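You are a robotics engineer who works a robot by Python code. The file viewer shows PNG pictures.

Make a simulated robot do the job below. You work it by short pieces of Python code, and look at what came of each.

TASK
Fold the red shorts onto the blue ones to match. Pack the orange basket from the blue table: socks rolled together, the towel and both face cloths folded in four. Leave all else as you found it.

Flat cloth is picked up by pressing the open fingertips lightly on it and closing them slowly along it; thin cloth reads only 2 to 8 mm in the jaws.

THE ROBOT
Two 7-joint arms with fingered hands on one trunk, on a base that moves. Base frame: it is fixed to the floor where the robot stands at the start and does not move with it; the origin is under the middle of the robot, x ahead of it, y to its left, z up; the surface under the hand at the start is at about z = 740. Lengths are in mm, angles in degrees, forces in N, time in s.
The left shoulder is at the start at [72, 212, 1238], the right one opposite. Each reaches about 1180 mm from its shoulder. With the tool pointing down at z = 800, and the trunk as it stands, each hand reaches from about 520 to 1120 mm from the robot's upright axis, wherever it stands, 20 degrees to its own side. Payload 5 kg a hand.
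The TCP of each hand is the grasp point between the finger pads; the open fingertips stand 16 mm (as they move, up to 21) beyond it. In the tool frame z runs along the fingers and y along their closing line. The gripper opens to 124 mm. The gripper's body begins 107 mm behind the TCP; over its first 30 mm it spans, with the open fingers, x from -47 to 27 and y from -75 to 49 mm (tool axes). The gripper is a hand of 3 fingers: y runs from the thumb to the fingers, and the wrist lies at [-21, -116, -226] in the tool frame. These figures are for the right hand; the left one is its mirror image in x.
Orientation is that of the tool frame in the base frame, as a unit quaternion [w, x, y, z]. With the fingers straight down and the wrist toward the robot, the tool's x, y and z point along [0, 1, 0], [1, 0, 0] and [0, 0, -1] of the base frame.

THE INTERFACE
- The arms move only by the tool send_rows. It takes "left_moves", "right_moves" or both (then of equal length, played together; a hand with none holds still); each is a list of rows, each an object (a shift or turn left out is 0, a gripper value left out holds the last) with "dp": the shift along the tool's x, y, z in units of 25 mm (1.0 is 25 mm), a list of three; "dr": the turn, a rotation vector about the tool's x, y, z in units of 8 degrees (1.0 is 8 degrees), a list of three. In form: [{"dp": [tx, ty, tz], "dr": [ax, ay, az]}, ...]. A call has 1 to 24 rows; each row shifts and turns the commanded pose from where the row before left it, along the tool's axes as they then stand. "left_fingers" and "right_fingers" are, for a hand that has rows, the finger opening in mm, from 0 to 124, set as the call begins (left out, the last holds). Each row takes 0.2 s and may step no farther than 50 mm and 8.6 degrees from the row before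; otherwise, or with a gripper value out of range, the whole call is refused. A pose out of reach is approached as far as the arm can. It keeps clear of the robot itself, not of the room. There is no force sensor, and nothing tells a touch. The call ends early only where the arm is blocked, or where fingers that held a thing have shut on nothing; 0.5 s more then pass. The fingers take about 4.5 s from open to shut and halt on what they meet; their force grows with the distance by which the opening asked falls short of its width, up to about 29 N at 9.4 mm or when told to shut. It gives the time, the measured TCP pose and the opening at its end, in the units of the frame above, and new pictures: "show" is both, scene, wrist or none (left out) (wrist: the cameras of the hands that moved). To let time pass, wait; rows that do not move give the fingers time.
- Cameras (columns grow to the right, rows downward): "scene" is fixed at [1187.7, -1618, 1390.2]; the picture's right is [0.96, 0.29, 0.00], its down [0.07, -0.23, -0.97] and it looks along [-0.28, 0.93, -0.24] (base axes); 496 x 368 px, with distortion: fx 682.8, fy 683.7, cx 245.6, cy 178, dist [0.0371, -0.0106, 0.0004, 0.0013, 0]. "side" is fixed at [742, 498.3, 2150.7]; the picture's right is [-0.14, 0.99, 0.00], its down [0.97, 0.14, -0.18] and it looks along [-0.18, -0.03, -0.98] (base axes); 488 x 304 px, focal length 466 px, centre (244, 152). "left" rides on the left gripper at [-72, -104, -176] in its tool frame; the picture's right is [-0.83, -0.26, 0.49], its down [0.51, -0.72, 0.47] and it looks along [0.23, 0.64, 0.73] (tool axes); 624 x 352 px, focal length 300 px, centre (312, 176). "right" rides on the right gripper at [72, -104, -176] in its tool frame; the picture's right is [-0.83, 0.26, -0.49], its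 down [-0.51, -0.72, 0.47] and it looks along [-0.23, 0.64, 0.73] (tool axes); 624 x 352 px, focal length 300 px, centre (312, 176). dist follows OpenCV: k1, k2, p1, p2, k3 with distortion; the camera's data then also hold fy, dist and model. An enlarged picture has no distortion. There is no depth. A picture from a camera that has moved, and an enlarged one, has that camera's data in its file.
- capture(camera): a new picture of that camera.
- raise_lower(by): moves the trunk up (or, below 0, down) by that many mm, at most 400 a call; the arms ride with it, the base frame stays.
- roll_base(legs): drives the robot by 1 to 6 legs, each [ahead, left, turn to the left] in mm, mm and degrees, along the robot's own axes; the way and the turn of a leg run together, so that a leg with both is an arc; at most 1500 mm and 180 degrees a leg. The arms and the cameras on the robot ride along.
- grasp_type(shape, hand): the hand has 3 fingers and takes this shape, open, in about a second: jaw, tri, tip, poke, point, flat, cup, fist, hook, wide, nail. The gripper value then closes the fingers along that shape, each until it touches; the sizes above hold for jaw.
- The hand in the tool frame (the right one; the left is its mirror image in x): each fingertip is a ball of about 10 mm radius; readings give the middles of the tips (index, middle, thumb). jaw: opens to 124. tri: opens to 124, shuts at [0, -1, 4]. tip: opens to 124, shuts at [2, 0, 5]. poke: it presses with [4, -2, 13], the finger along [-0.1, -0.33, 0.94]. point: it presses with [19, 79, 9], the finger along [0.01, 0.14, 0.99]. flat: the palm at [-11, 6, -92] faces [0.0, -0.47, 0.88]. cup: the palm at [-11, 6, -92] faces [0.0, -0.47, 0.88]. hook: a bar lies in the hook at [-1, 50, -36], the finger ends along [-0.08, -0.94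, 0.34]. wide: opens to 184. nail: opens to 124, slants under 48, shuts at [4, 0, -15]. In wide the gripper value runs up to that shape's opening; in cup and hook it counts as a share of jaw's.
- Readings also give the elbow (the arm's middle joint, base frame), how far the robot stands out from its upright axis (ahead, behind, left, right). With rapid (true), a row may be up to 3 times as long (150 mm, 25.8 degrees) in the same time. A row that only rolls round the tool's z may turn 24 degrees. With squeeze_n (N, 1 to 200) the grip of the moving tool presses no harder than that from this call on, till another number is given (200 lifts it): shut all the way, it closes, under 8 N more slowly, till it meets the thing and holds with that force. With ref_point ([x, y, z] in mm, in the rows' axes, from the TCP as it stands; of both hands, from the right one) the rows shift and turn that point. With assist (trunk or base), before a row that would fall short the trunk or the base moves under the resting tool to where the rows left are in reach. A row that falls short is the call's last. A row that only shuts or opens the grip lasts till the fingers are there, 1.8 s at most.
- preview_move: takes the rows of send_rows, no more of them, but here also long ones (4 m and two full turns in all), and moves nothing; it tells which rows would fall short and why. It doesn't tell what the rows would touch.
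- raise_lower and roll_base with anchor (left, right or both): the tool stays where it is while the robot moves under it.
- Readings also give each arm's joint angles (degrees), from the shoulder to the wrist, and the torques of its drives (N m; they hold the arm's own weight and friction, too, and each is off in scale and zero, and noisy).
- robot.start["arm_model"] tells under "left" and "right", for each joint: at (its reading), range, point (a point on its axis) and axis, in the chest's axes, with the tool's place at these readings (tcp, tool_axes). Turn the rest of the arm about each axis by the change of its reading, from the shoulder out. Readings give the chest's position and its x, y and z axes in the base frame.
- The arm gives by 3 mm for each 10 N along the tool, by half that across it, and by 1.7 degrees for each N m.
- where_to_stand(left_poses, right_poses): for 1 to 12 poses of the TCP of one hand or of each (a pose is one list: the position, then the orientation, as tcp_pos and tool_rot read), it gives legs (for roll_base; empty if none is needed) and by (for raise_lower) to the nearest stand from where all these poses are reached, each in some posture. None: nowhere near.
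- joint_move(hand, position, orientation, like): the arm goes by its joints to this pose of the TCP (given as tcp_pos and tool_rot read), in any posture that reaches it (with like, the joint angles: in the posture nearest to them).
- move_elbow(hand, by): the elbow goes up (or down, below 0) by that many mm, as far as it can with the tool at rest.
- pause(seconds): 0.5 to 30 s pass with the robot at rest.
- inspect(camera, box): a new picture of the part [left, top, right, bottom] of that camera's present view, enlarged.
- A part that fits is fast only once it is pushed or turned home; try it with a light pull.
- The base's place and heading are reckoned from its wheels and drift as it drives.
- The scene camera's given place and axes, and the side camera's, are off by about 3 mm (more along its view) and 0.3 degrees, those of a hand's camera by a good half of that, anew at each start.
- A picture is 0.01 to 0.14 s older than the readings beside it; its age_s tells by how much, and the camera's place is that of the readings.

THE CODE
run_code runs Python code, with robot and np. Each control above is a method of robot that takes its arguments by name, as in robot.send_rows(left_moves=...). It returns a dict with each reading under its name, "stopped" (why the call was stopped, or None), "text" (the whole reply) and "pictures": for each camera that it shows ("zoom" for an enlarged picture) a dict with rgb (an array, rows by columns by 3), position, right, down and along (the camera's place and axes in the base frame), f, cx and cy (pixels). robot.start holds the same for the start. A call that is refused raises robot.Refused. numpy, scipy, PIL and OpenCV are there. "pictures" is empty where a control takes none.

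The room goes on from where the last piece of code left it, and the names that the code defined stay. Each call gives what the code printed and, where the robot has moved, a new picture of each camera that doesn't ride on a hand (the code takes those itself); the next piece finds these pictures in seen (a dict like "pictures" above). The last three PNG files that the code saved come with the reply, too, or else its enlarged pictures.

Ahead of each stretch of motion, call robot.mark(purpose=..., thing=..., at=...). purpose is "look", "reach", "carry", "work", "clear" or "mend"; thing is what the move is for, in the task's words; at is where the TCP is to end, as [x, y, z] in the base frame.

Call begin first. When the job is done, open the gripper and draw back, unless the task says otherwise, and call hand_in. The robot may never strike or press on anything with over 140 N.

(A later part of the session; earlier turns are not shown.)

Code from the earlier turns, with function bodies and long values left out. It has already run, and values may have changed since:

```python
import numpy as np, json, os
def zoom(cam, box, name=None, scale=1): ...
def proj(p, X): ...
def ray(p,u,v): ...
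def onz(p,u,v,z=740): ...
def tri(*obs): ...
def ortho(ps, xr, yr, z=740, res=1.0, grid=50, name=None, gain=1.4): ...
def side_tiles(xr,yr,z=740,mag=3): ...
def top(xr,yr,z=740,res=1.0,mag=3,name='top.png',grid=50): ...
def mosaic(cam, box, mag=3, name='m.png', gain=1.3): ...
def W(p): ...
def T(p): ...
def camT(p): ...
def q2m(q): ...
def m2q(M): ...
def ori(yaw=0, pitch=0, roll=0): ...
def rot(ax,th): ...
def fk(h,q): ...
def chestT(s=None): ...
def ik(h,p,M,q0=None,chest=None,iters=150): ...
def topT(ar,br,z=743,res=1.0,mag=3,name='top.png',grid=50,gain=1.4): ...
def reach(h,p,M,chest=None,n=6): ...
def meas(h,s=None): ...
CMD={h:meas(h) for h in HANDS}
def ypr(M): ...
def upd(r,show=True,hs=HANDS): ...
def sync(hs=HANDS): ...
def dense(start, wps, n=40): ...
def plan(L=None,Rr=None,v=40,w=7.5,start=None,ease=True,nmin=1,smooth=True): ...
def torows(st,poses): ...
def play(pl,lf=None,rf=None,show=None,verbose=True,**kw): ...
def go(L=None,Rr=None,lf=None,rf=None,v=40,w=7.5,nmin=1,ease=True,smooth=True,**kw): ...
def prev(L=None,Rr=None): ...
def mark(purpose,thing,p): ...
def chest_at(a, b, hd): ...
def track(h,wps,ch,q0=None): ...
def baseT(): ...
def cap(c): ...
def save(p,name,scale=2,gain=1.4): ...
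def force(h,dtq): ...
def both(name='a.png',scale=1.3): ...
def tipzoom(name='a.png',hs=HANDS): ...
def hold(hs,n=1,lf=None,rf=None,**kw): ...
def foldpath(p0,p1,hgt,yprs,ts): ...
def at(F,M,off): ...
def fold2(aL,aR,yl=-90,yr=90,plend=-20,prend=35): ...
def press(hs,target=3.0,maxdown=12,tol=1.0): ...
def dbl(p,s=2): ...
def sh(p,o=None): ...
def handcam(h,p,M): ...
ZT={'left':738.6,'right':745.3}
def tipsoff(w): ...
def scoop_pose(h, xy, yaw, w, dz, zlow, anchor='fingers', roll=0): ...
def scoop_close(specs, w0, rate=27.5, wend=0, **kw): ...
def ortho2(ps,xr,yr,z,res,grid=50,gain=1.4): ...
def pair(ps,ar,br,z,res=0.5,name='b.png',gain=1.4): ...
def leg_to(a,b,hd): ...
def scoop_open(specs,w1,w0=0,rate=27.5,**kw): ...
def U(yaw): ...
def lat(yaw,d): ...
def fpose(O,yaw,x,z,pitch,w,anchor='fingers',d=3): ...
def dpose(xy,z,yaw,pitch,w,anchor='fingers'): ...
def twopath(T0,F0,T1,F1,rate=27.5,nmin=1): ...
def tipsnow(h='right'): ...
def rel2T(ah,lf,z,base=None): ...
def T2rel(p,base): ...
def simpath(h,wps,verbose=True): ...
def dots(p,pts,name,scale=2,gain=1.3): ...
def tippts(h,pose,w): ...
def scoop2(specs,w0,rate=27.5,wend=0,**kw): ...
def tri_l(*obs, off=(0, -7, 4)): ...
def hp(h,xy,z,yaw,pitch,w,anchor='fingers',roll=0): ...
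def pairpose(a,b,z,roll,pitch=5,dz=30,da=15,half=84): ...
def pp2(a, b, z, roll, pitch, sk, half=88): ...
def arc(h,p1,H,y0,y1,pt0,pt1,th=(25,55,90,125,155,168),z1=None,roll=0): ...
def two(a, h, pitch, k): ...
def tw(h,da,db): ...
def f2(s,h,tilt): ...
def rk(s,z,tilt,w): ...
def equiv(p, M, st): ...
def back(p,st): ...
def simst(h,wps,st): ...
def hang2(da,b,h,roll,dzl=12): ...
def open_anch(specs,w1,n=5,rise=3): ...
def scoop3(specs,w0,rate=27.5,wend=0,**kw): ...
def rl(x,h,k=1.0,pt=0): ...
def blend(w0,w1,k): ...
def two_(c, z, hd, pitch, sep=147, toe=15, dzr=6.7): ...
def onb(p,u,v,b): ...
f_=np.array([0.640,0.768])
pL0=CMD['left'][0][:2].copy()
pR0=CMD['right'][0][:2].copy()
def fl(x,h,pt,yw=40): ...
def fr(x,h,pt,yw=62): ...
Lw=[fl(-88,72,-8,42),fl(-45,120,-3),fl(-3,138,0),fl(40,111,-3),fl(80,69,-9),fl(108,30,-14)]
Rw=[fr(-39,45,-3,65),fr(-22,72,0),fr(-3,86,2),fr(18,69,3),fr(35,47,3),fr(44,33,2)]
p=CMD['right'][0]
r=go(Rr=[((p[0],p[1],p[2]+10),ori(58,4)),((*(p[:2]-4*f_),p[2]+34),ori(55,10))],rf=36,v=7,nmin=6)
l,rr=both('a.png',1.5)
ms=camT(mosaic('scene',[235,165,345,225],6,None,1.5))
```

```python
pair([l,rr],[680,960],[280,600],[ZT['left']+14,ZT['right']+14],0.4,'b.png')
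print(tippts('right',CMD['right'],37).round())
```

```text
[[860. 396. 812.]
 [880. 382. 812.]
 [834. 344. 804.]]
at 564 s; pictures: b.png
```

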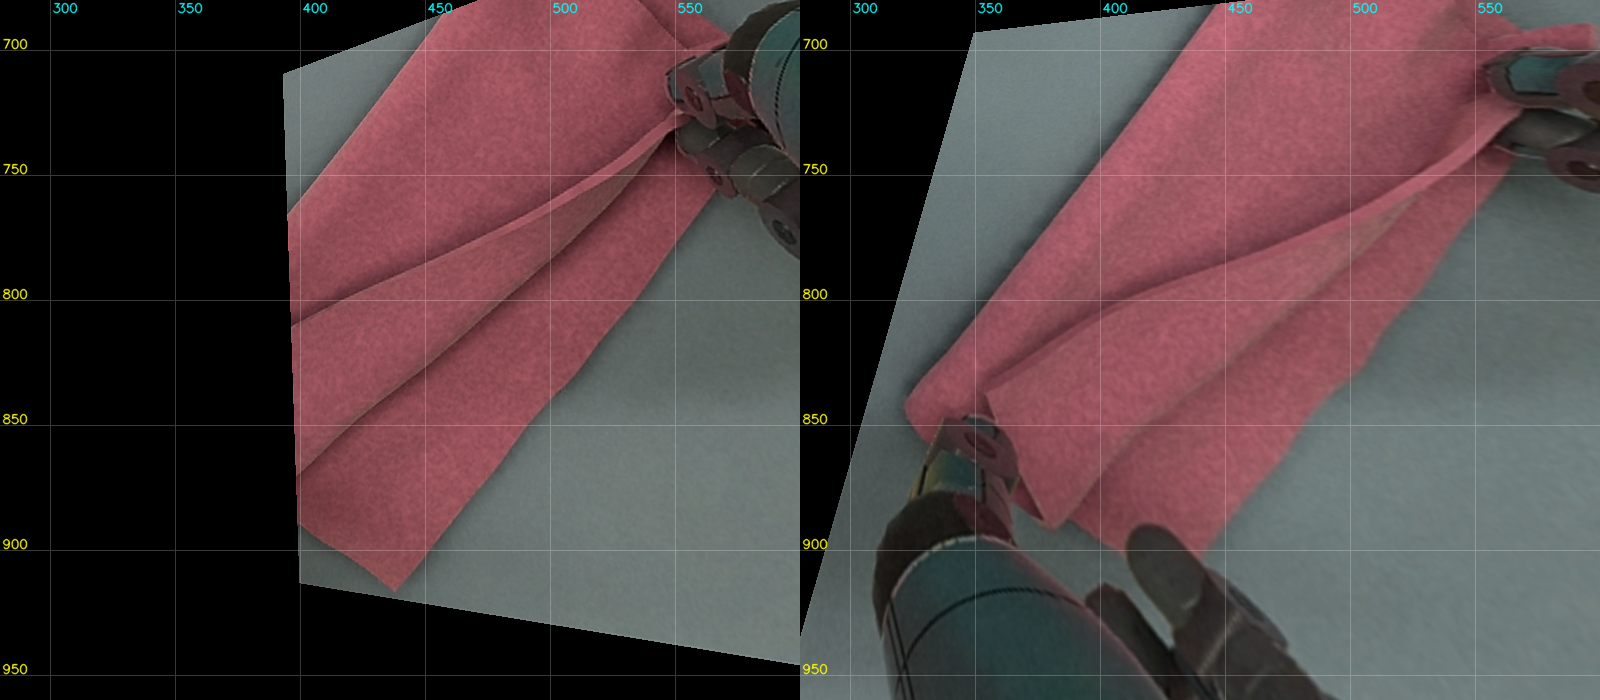

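```python
Rw=[hp('right',(780,396),36,55,31,52,'thumb'),hp('right',(784,404),22,55,32,52,'thumb'),hp('right',(832,428),21.5,55,32,52,'thumb'),hp('right',(884,456),22,55,32,52,'thumb'),hp('right',(895,462),48,55,28,52,'thumb')]
r=prev(Rr=Rw)
if 'short' not in r['text']:
    mark('work','pink face cloth',Rw[3][0])
    r=go(Rr=Rw[:2],rf=52,v=18,verbose=False)
    r=go(Rr=Rw[2:],v=17)
    l,rr=both('a.png',1.5)
    ms=camT(mosaic('scene',[235,165,345,225],6,None,1.5)); save(ms,'c.png',1.9,1.8)
    ps,raw=topT((600,980),(280,640),z=750,res=0.4,mag=5,name='b.png')
```

```text
every row is in reach
right fingertips at the last pose, as now bent (base frame): [[782.0, 708.0, 822.0], [804.0, 699.0, 822.0], [771.0, 658.0, 796.0]]
R p=[911.7 487.5 813.4] ypr=[54.8 28.1  0.2] err=[-1.1  0.1 -0.4] w=50.8 tips=[[7.5, 36.1, 5.1], [-15.9, 35.3, 4.5], [0.8, -35.9, 3.5]] elb=[ 573.  -64. 1019.]
t 569.0 stopped: None
at 569 s; pictures: scene, side, a.png, c.png, b.png
```

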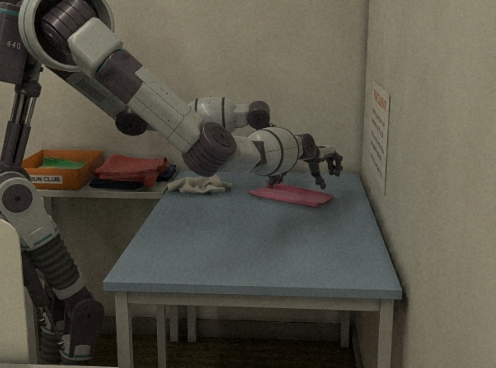

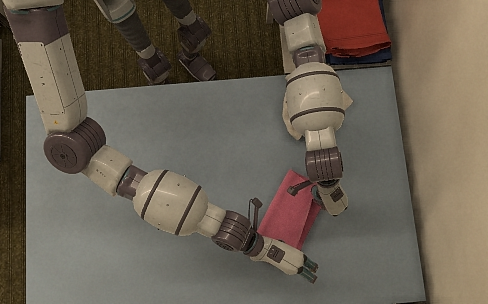

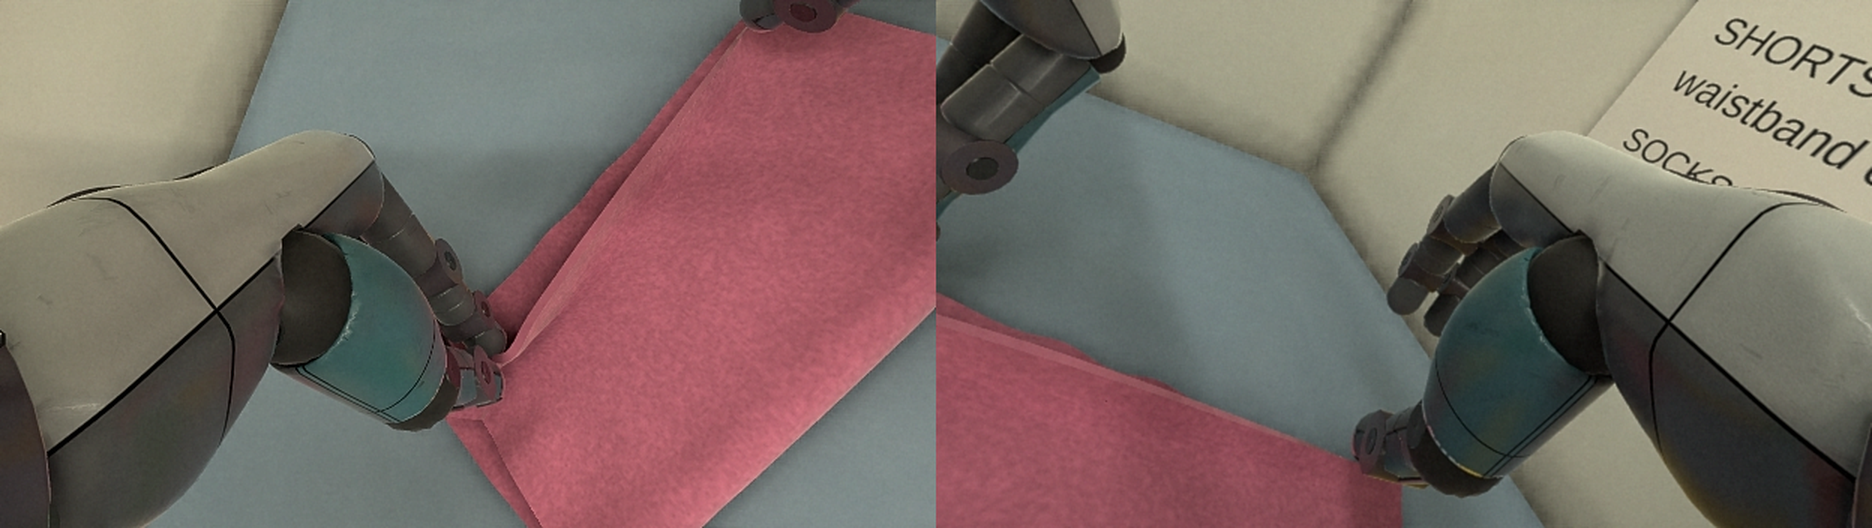

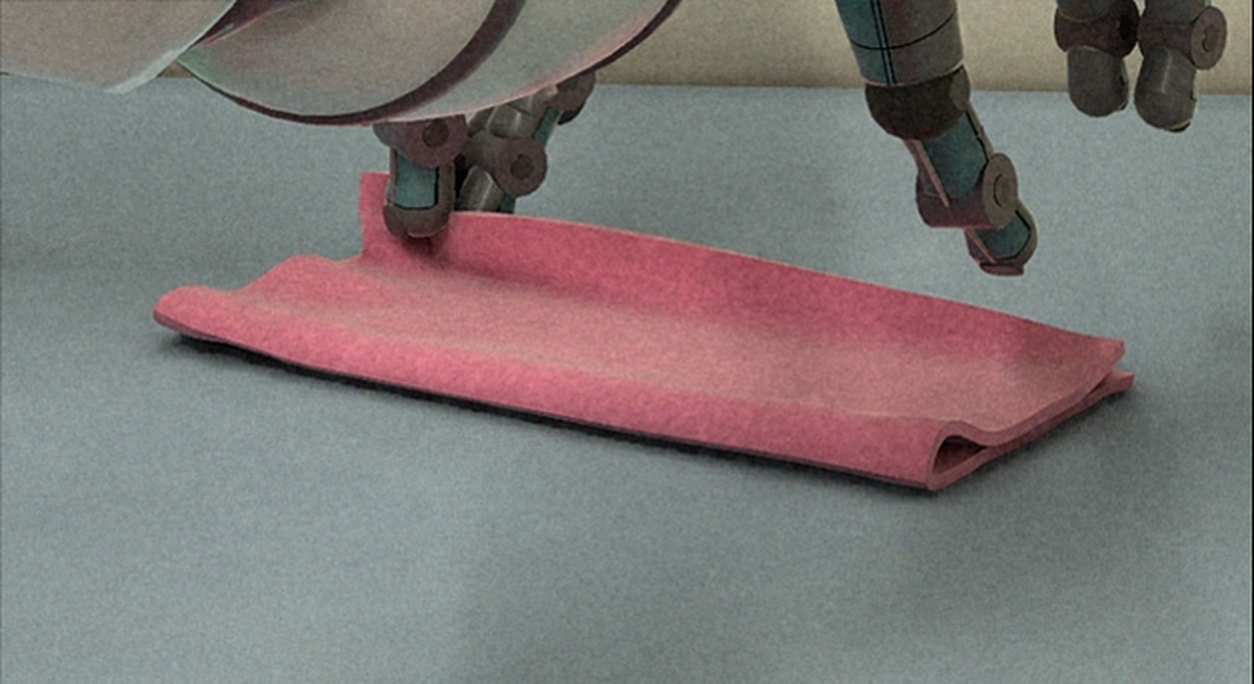

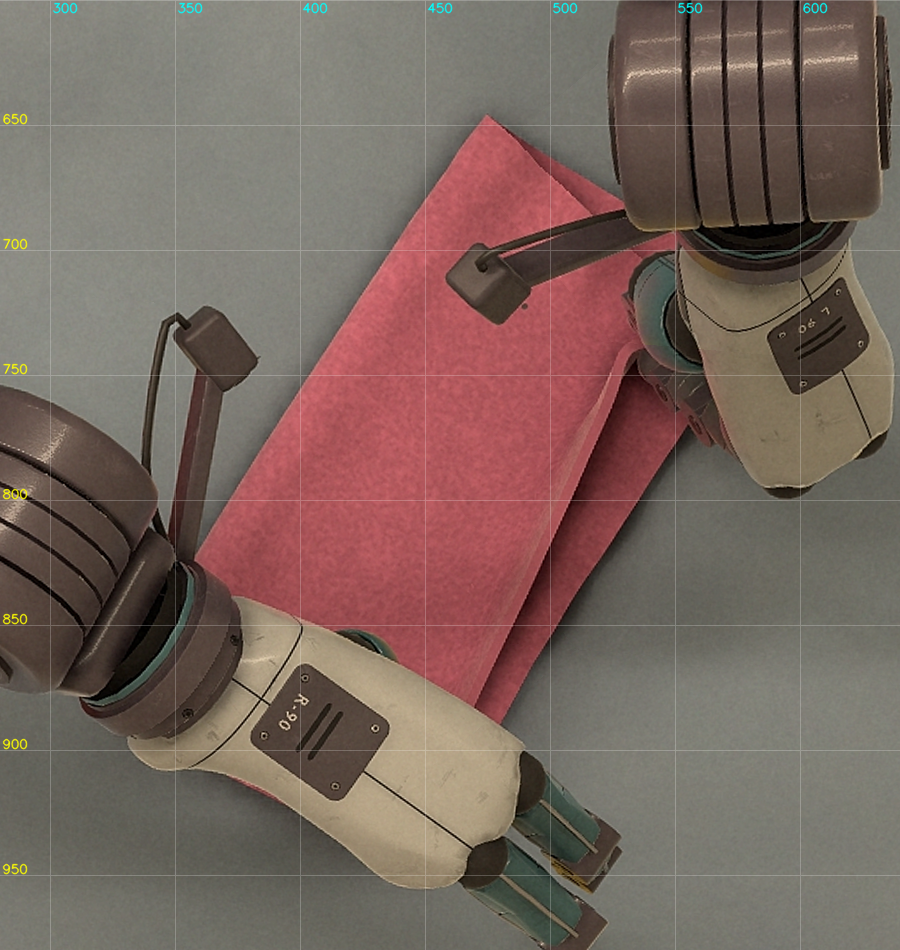

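```python
p=CMD['left'][0]; rg2=np.array([0.83,-0.555]); f2_=np.array([0.555,0.83])
mark('clear','pink face cloth',p+[0,0,40])
r=go(L=[((*(p[:2]-10*rg2+3*f2_),p[2]),ori(48,-14))],v=8,verbose=False)
r=open_anch({'left':'thumb'},34,n=5,rise=8)
xyL=np.array([688-17,533+6.])+55*rg2
preL=scoop_pose('left',xyL,-34,52,5,ZT['left']+50,'fingers')
p=CMD['left'][0]
Lw=[((p[0],p[1],p[2]+38),ori(38,-8)),((705,555,822),ori(0,0)),preL]
Rw=[((895,450,860),ori(55,22)),((790,280,920),ori(52,10)),((700,170,960),ori(48,3))]
r=prev(Lw,Rw)
if 'short' not in r['text']:
    mark('reach','pink face cloth',preL[0]-[0,0,53])
    r=go(L=Lw,Rr=Rw,lf=52,v=36)
    l,rr=both('a.png',1.5)
    pair([l],[600,850],[400,640],[ZT['left']+8],0.3,'c.png')
    ps,raw=topT((600,980),(280,640),z=750,res=0.4,mag=5,name='b.png')
    print(tippts('left',preL,52).round())
```

```text
every row is in reach
left fingertips at the last pose, as now bent (base frame): [[573.0, 652.0, 804.0], [581.0, 673.0, 803.0], [525.0, 679.0, 799.0]]
right fingertips at the last pose, as now bent (base frame): [[654.0, 359.0, 957.0], [675.0, 347.0, 957.0], [626.0, 292.0, 954.0]]
L p=[686.8 527.9 805.4] ypr=[-33.9   5.2   0. ] err=[-0.2 -0.6 -0. ] w=49.9 tips=[[-8.0, 34.9, 5.3], [16.1, 36.1, 5.1], [-0.2, -36.8, 3.7]] elb=[ 144.  587. 1028.]
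R p=[698.8 170.1 959.6] ypr=[48.   3.2  0.2] err=[-1.2  0.1 -0.4] w=50.8 tips=[[7.5, 36.1, 5.1], [-15.9, 35.3, 4.5], [0.0, -36.5, 3.4]] elb=[ 550. -375. 1196.]
t 574.6 stopped: None
[[712. 501. 804.]
 [726. 522. 804.]
 [657. 549. 799.]]
at 575 s; pictures: scene, side, a.png, c.png, b.png
```

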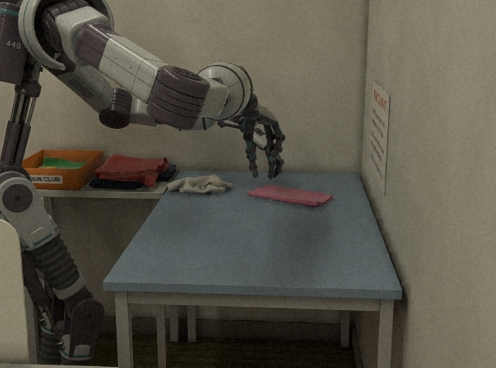

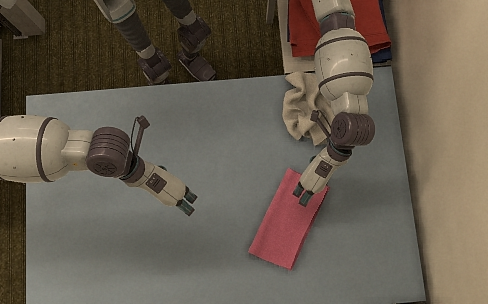

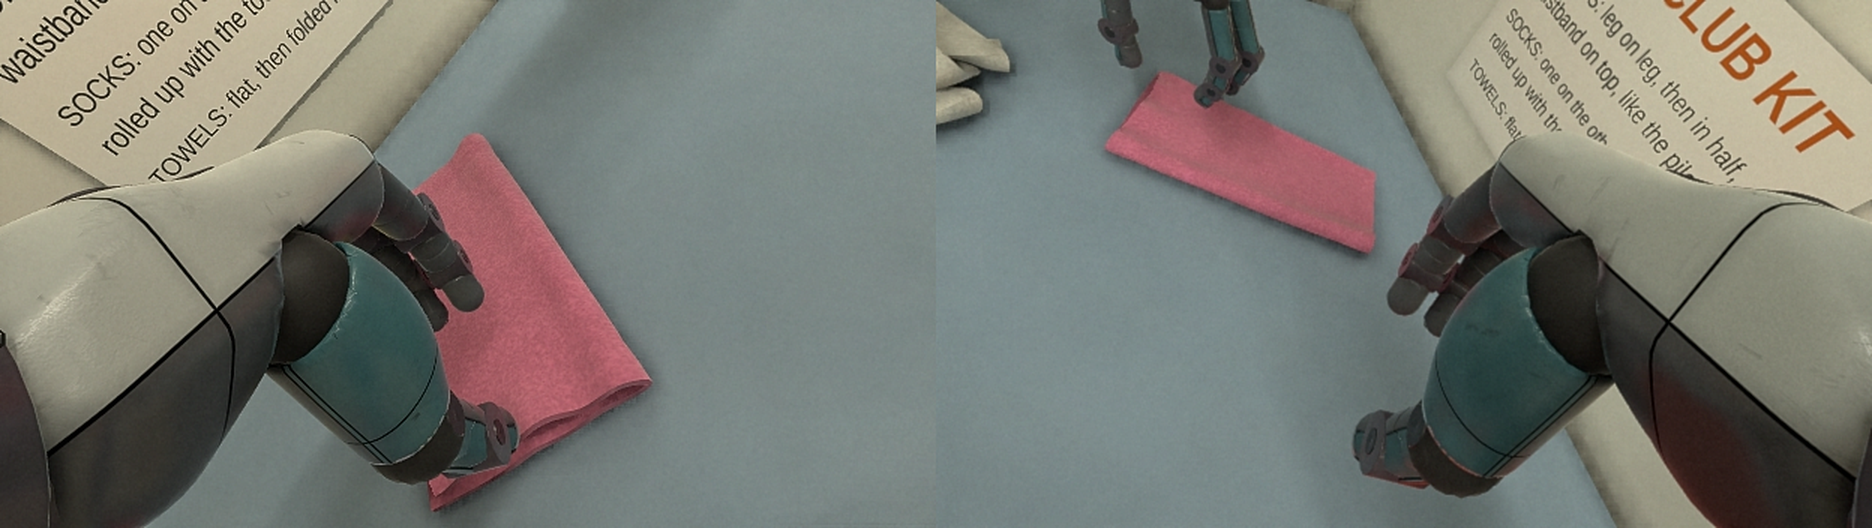

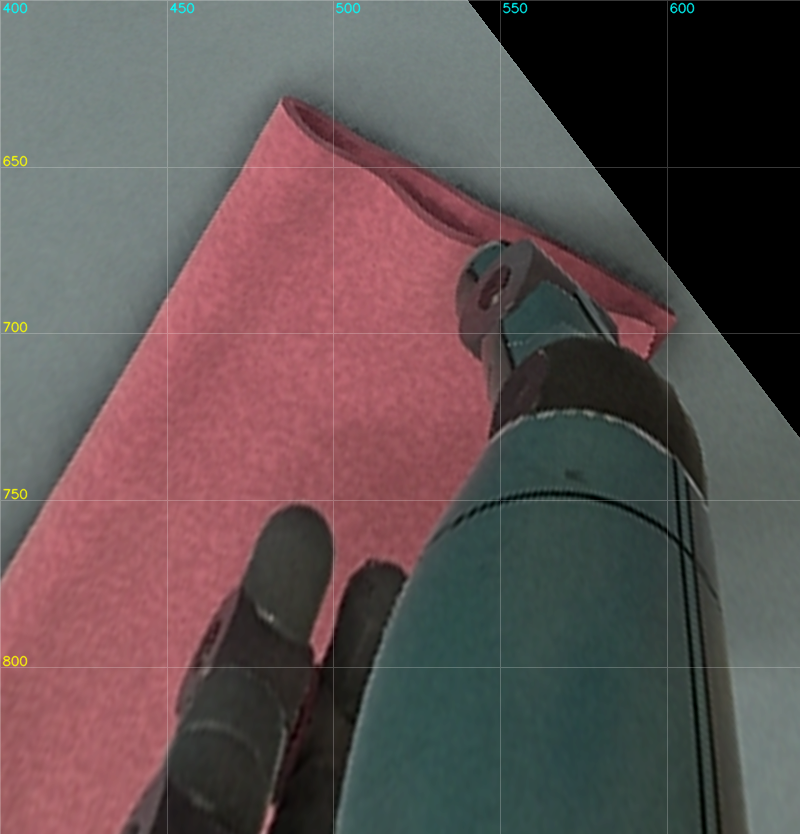

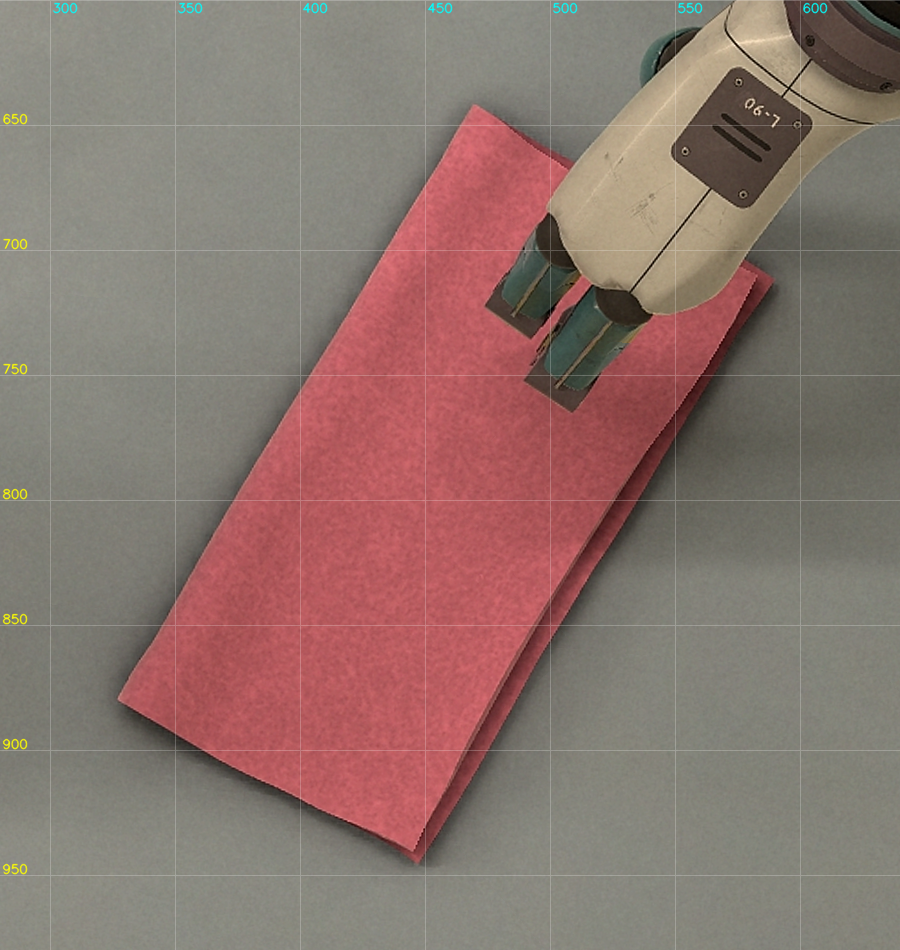

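```python
xyL=np.array([709.5,521.])
g=scoop_pose('left',xyL,-29.5,52,5,ZT['left']-3,'fingers')
r=go(L=[(g[0]+[0,0,20],g[1]),g],v=18)
e=meas('left')[0][2]-CMD['left'][0][2]; dzc=0 if e>2.2 else -(2.8-e)
r=scoop2({'left':dict(xy=xyL,yaw=-29.5,dz=5,dz1=2,zlow=ZT['left']-3+dzc,zlow1=ZT['left']-1.5+dzc)},51,verbose=False)
r=hold(['left'],1,lf=0)
p=meas('left')[0]; u3=np.array([0.871,-0.491])
mark('carry','pink face cloth',(-170,765,815))
r=go(L=[((*(p[:2]+12*u3),ZT['left']+75),ori(-29.5,8))],v=20)
l,rr=both('a.png',1.5)
ms=camT(mosaic('scene',[235,155,345,220],6,None,1.5)); save(ms,'c.png',1.9,1.8)
```

```text
L p=[678.3 537.5 755. ] ypr=[-29.6   5.2   0. ] err=[-0.  -1.1  2.6] w=50.2 tips=[[-8.0, 34.9, 5.3], [16.1, 36.1, 5.1], [0.5, -36.3, 4.5]] elb=[ 134.  574. 1011.]
t 576.0 stopped: None
L p=[701.  525.8 755.8] ypr=[-29.5   9.8   0. ] err=[ 0.4 -0.3  3.4] w=0.0 tips=[[-6.6, 7.6, 5.9], [15.6, 8.2, 5.0], [1.6, -15.0, 5.2]] elb=[ 143.  560. 1004.]
t 579.3 stopped: None
L p=[711.2 519.7 813.1] ypr=[-29.5   8.2  -0.1] err=[-0.3 -0.2 -0.5] w=0.0 tips=[[-7.3, 7.1, 5.8], [15.6, 8.2, 5.0], [1.4, -15.3, 4.3]] elb=[ 152.  578. 1025.]
t 580.8 stopped: None
at 581 s; pictures: scene, side, a.png, c.png
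```

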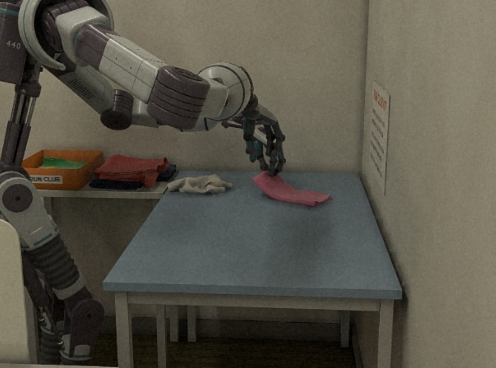

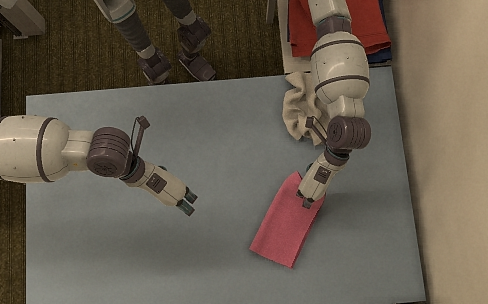

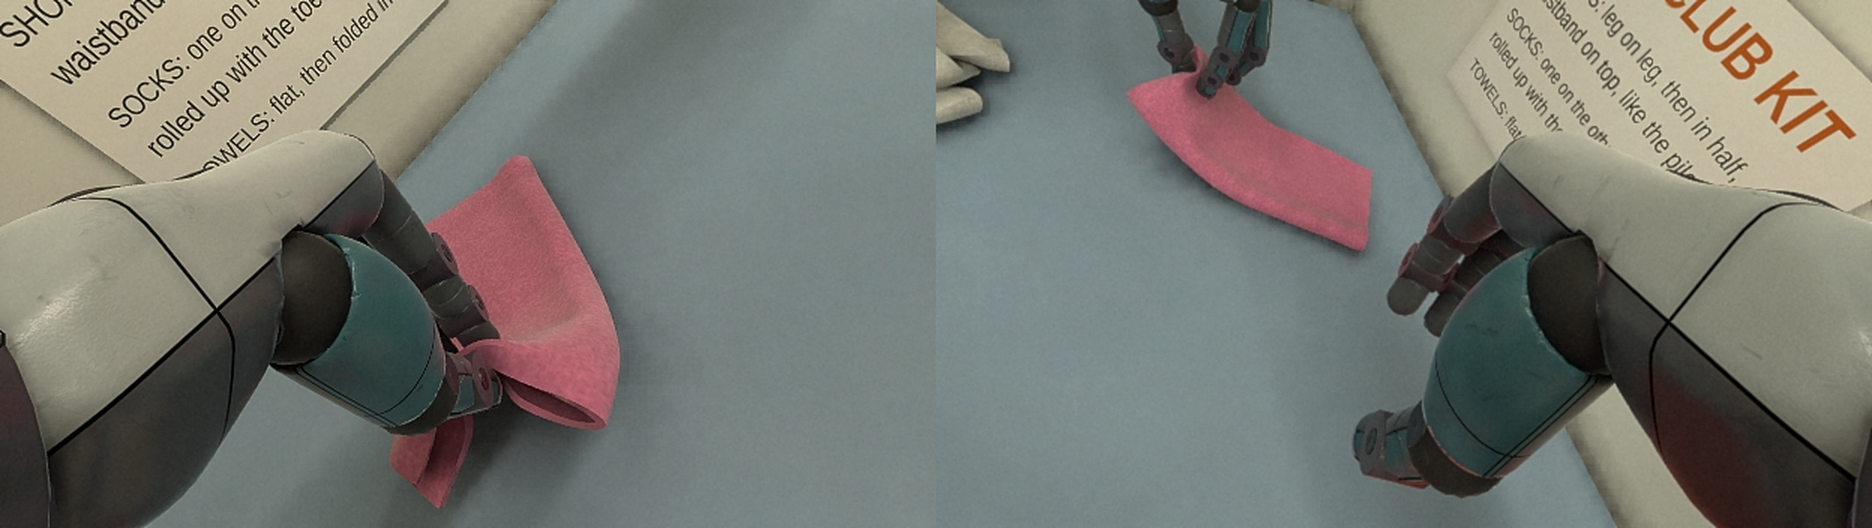

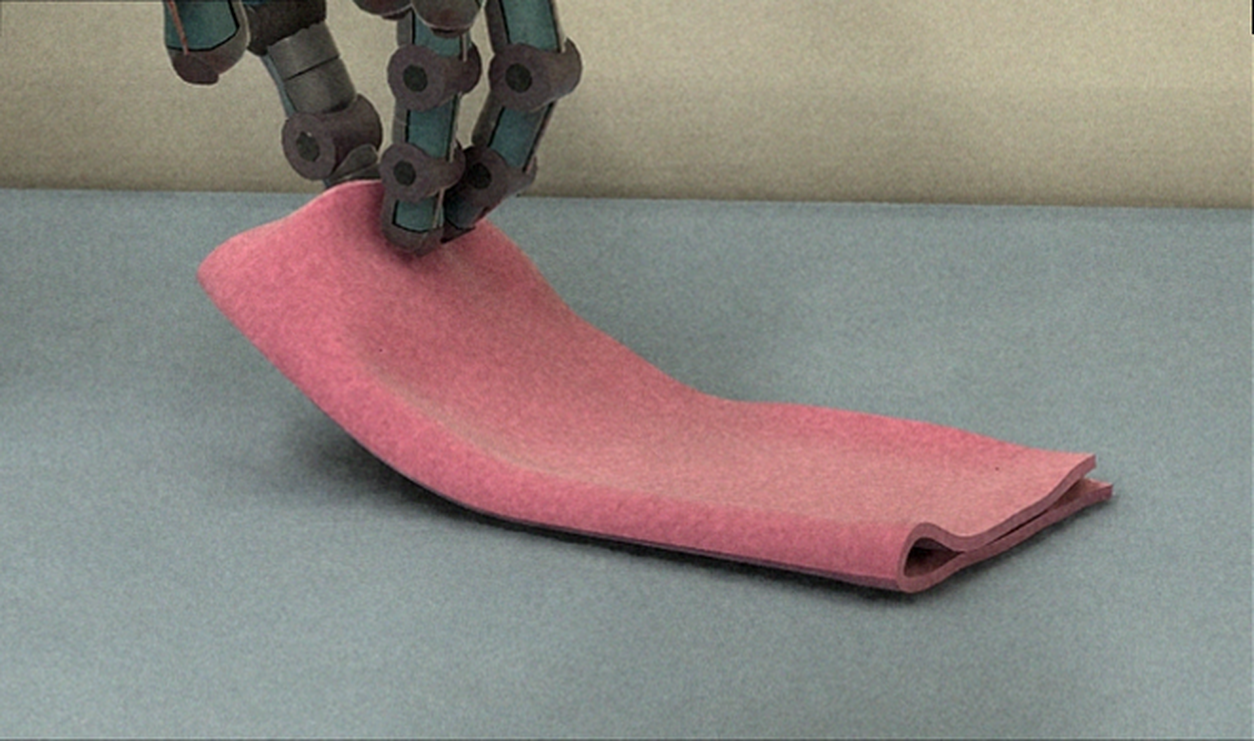

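```python
zl=camT(zoom('left',[230,200,430,345])); save(zl,'a.png',2,1.5)
zr=camT(zoom('right',[110,0,290,100])); save(zr,'b.png',2,1.5)
```

```text
at 581 s; pictures: a.png, b.png
```

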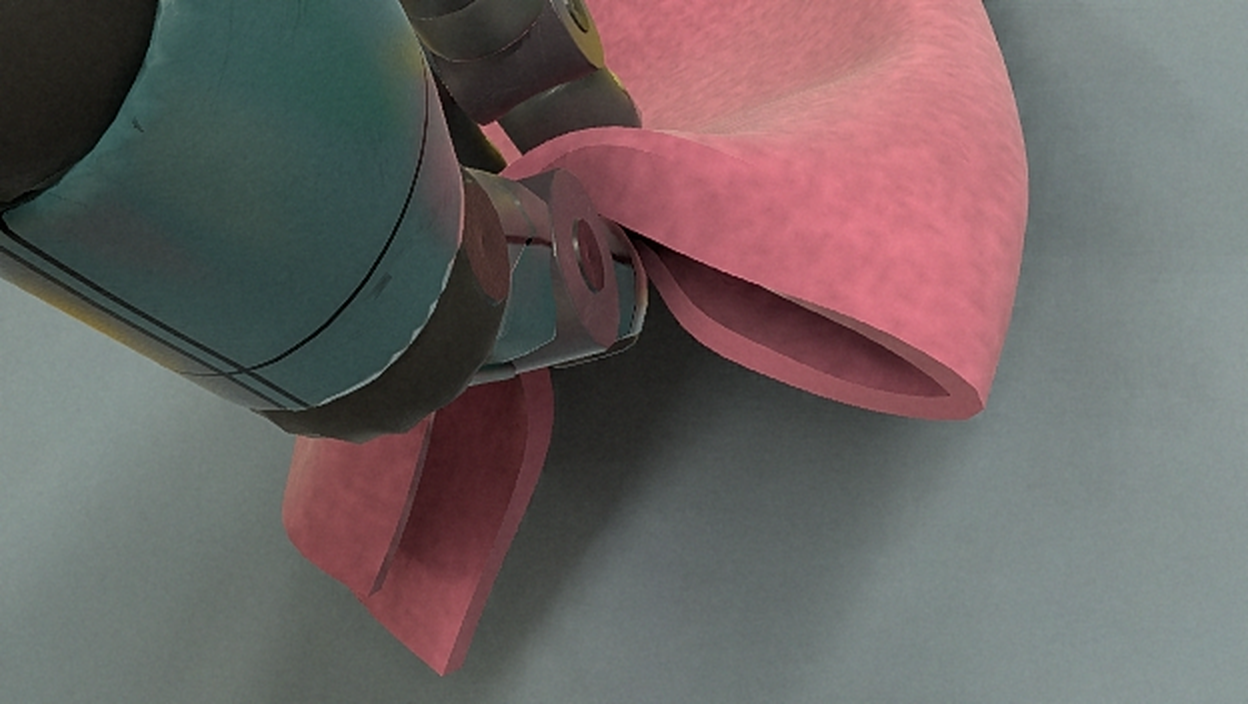

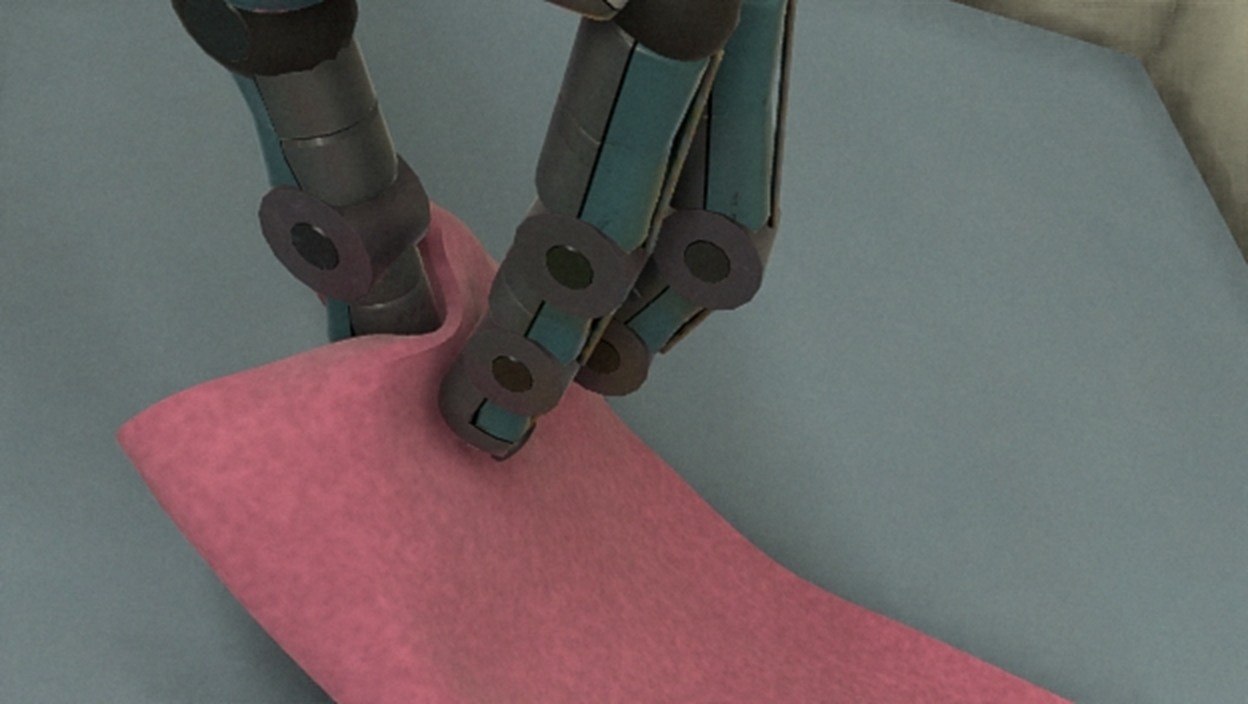

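```python
p0=np.array([701,525.8])
Lw=[((*(p0+45*u3),ZT['left']+160),ori(-29,10)),((*(p0+92*u3),ZT['left']+235),ori(-26,12)),((*(p0+100*u3),ZT['left']+300),ori(-18,14)),((660,510,1110),ori(10,16)),((500,555,1135),ori(36,18))]
r=prev(Lw); o=simpath('left',Lw)
if 'short' not in r['text']:
    r=go(L=Lw,v=26,w=5)
    robot.pause(seconds=0.6)
    l,rr=both('a.png',1.5)
    ms=camT(mosaic('scene',[150,60,290,200],4,None,1.5)); save(ms,'c.png',1.5,1.8)
```

```text
every row is in reach
left fingertips at the last pose, as now bent (base frame): [[373.0, 655.0, 1131.0], [356.0, 671.0, 1133.0], [353.0, 644.0, 1125.0]]
left maxerr 0 elbow max b 653 min z 1030 end elbow [  33.  653. 1057.] q [ 58.  35. -39. 133.  18. -99.  50.]
L p=[ 499.7  554.7 1134.6] ypr=[35.8 17.9 -0.2] err=[-0.3 -0.3 -0.4] w=0.0 tips=[[-8.5, 6.5, 6.6], [15.7, 8.7, 6.0], [4.6, -14.3, 4.0]] elb=[  35.  646. 1046.]
t 586.2 stopped: None
at 589 s; pictures: scene, side, a.png, c.png
```

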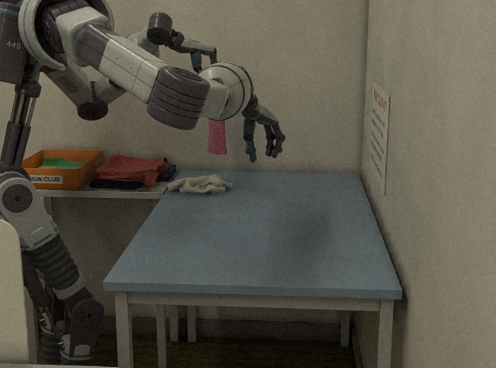

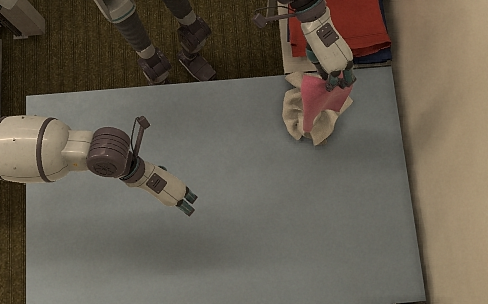

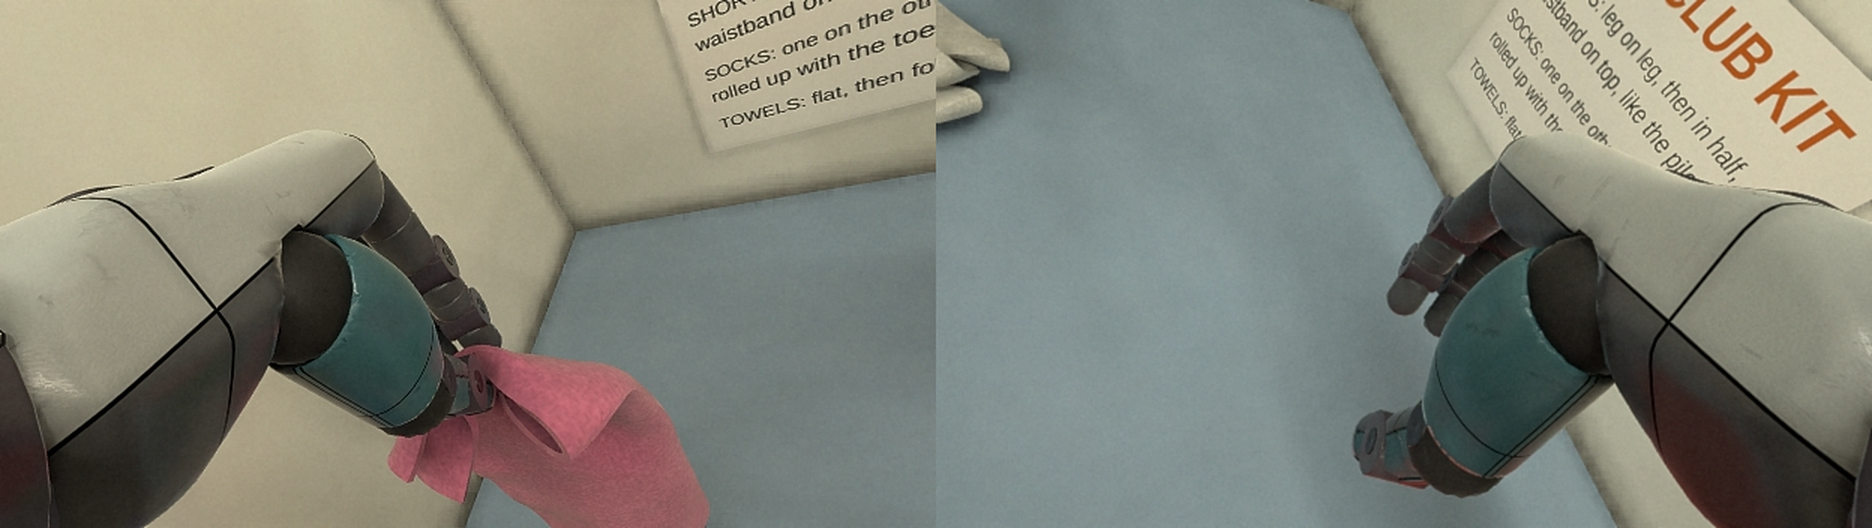

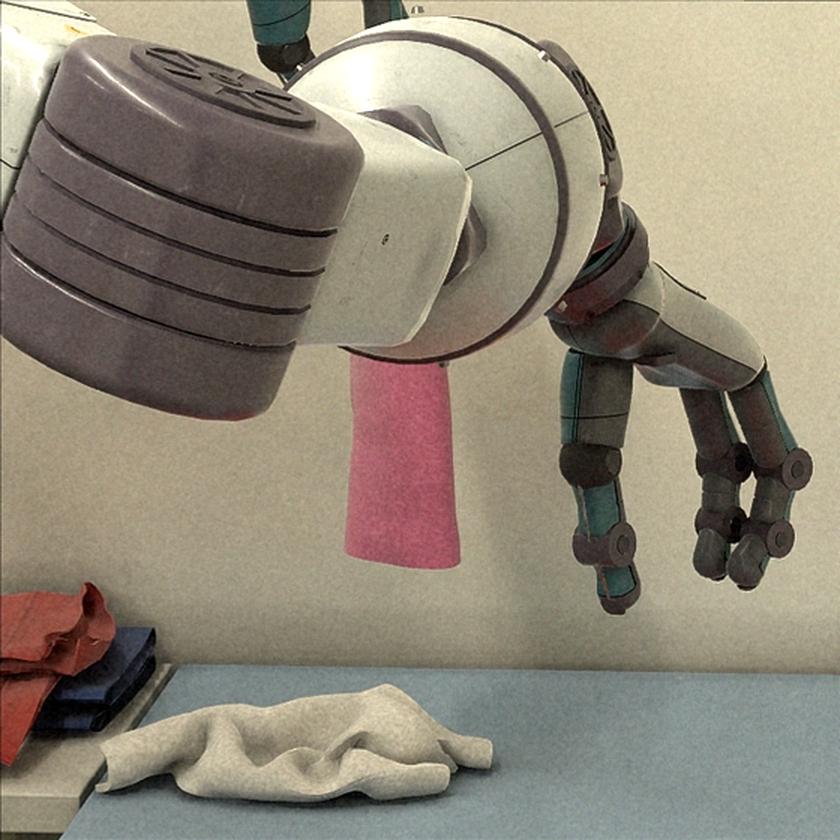

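```python
r=robot.roll_base(legs=[leg_to(60,50,89)]); upd(r); sync(); print(baseT())
robot.pause(seconds=0.5)
l,rr=both('a.png',1.5)
ms=camT(mosaic('scene',[0,40,200,215],3,None,1.5)); save(ms,'c.png',1.4,1.7)
```

```text
L p=[ -32.8  688.4 1134.9] ypr=[87.4 17.9 -0.1] err=[-532.8  133.4   -0.1] w=0.0 tips=[[-10.0, 4.4, 5.4], [16.2, 8.0, 5.6], [4.6, -14.3, 4.0]] elb=[-392.  381. 1046.]
R p=[392.5 605.  958.6] ypr=[99.6  2.9  0.1] err=[-307.5  435.    -1.4] w=50.8 tips=[[7.5, 36.1, 5.1], [-15.9, 35.3, 4.5], [0.0, -36.5, 3.4]] elb=[ 726.  150. 1195.]
t 591.8 stopped: None
[64.7 47.3 89. ]
at 596 s; pictures: scene, side, a.png, c.png
```

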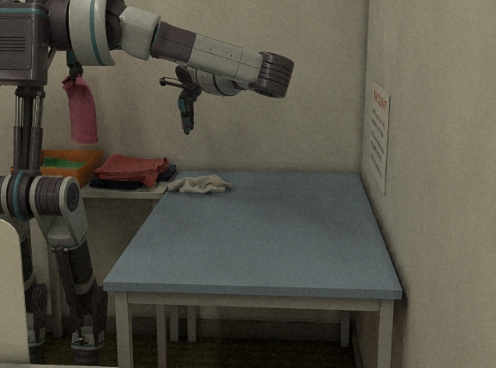

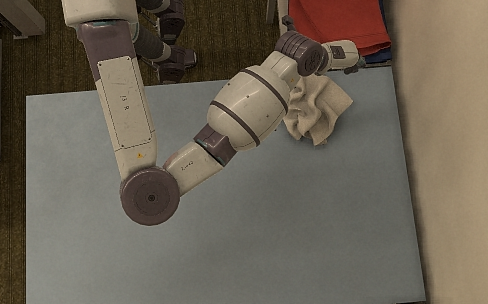

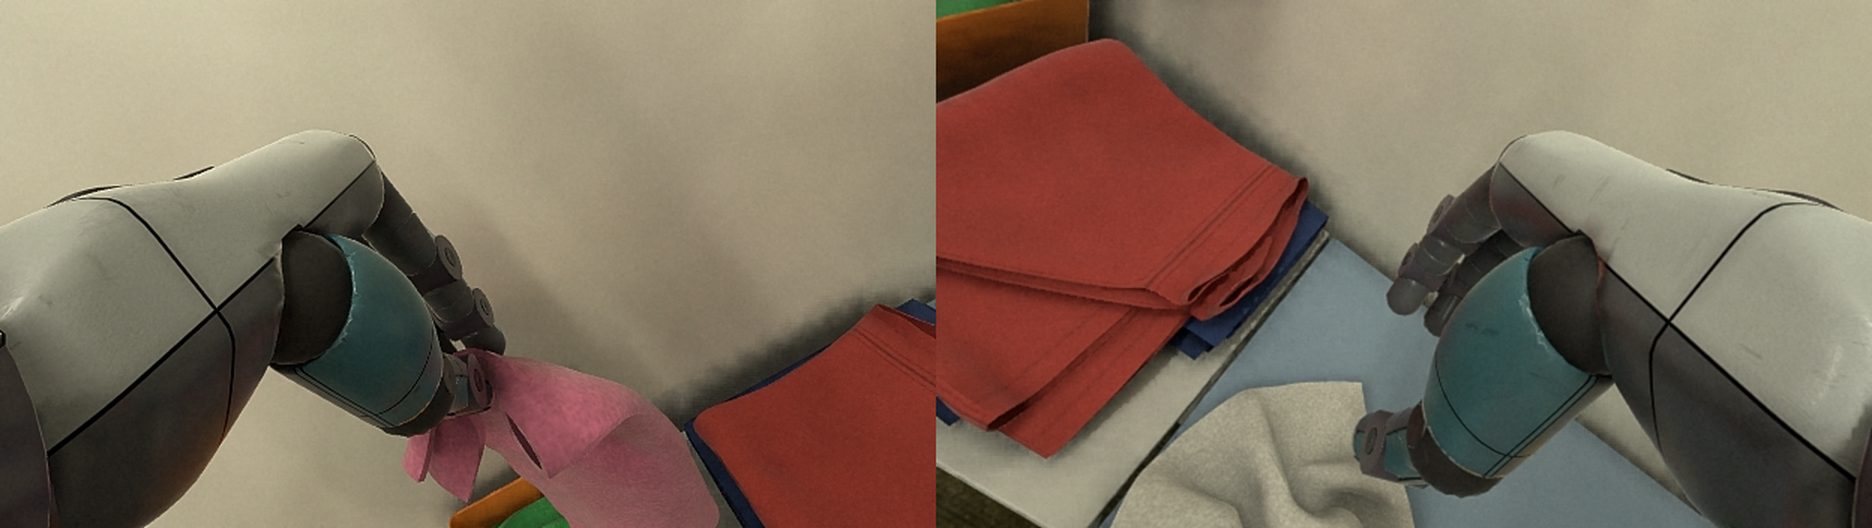

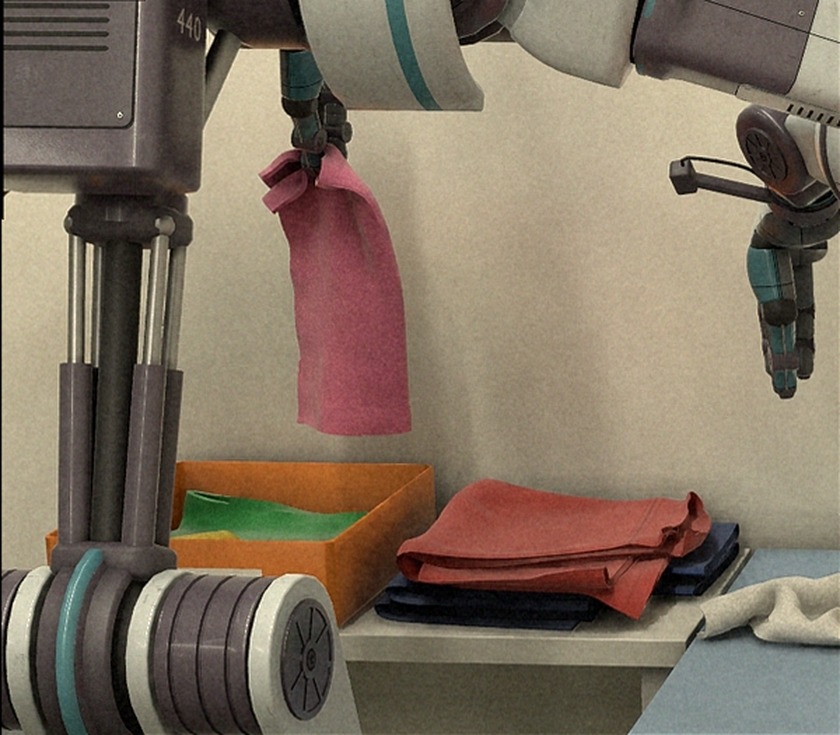

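```python
Lw=[((-75,740,1125),ori(89,18)),((-92,755,1075),ori(90,18))]
Rw=[((310,610,965),ori(115,3)),((225,640,965),ori(135,5))]
r=prev(Lw,Rw)
if 'short' not in r['text']:
    mark('carry','pink face cloth',(-90,750,815))
    r=go(L=Lw,Rr=Rw,v=20,w=5)
    robot.pause(seconds=0.5)
    l,rr=both('a.png',1.5)
    ms=camT(mosaic('scene',[20,70,150,200],4,None,1.5)); save(ms,'c.png',1.5,1.7)
```

```text
every row is in reach
left fingertips at the last pose, as now bent (base frame): [[-251.0, 723.0, 1071.0], [-278.0, 721.0, 1072.0], [-262.0, 702.0, 1067.0]]
right fingertips at the last pose, as now bent (base frame): [[40.0, 687.0, 964.0], [52.0, 708.0, 964.0], [106.0, 656.0, 959.0]]
L p=[ -92.8  756.  1074.9] ypr=[89.7 18.2  0.1] err=[-0.8  1.  -0.1] w=0.0 tips=[[-10.0, 4.4, 5.4], [16.2, 8.0, 5.6], [4.6, -14.3, 4.0]] elb=[-426.  343. 1040.]
R p=[224.6 641.1 965.9] ypr=[135.1   4.8  -0.2] err=[-0.4  1.1  0.9] w=50.8 tips=[[7.5, 36.1, 5.1], [-15.9, 35.3, 4.5], [0.0, -36.5, 3.4]] elb=[ 652.  262. 1105.]
t 598.9 stopped: None
at 601 s; pictures: scene, side, a.png, c.png
```

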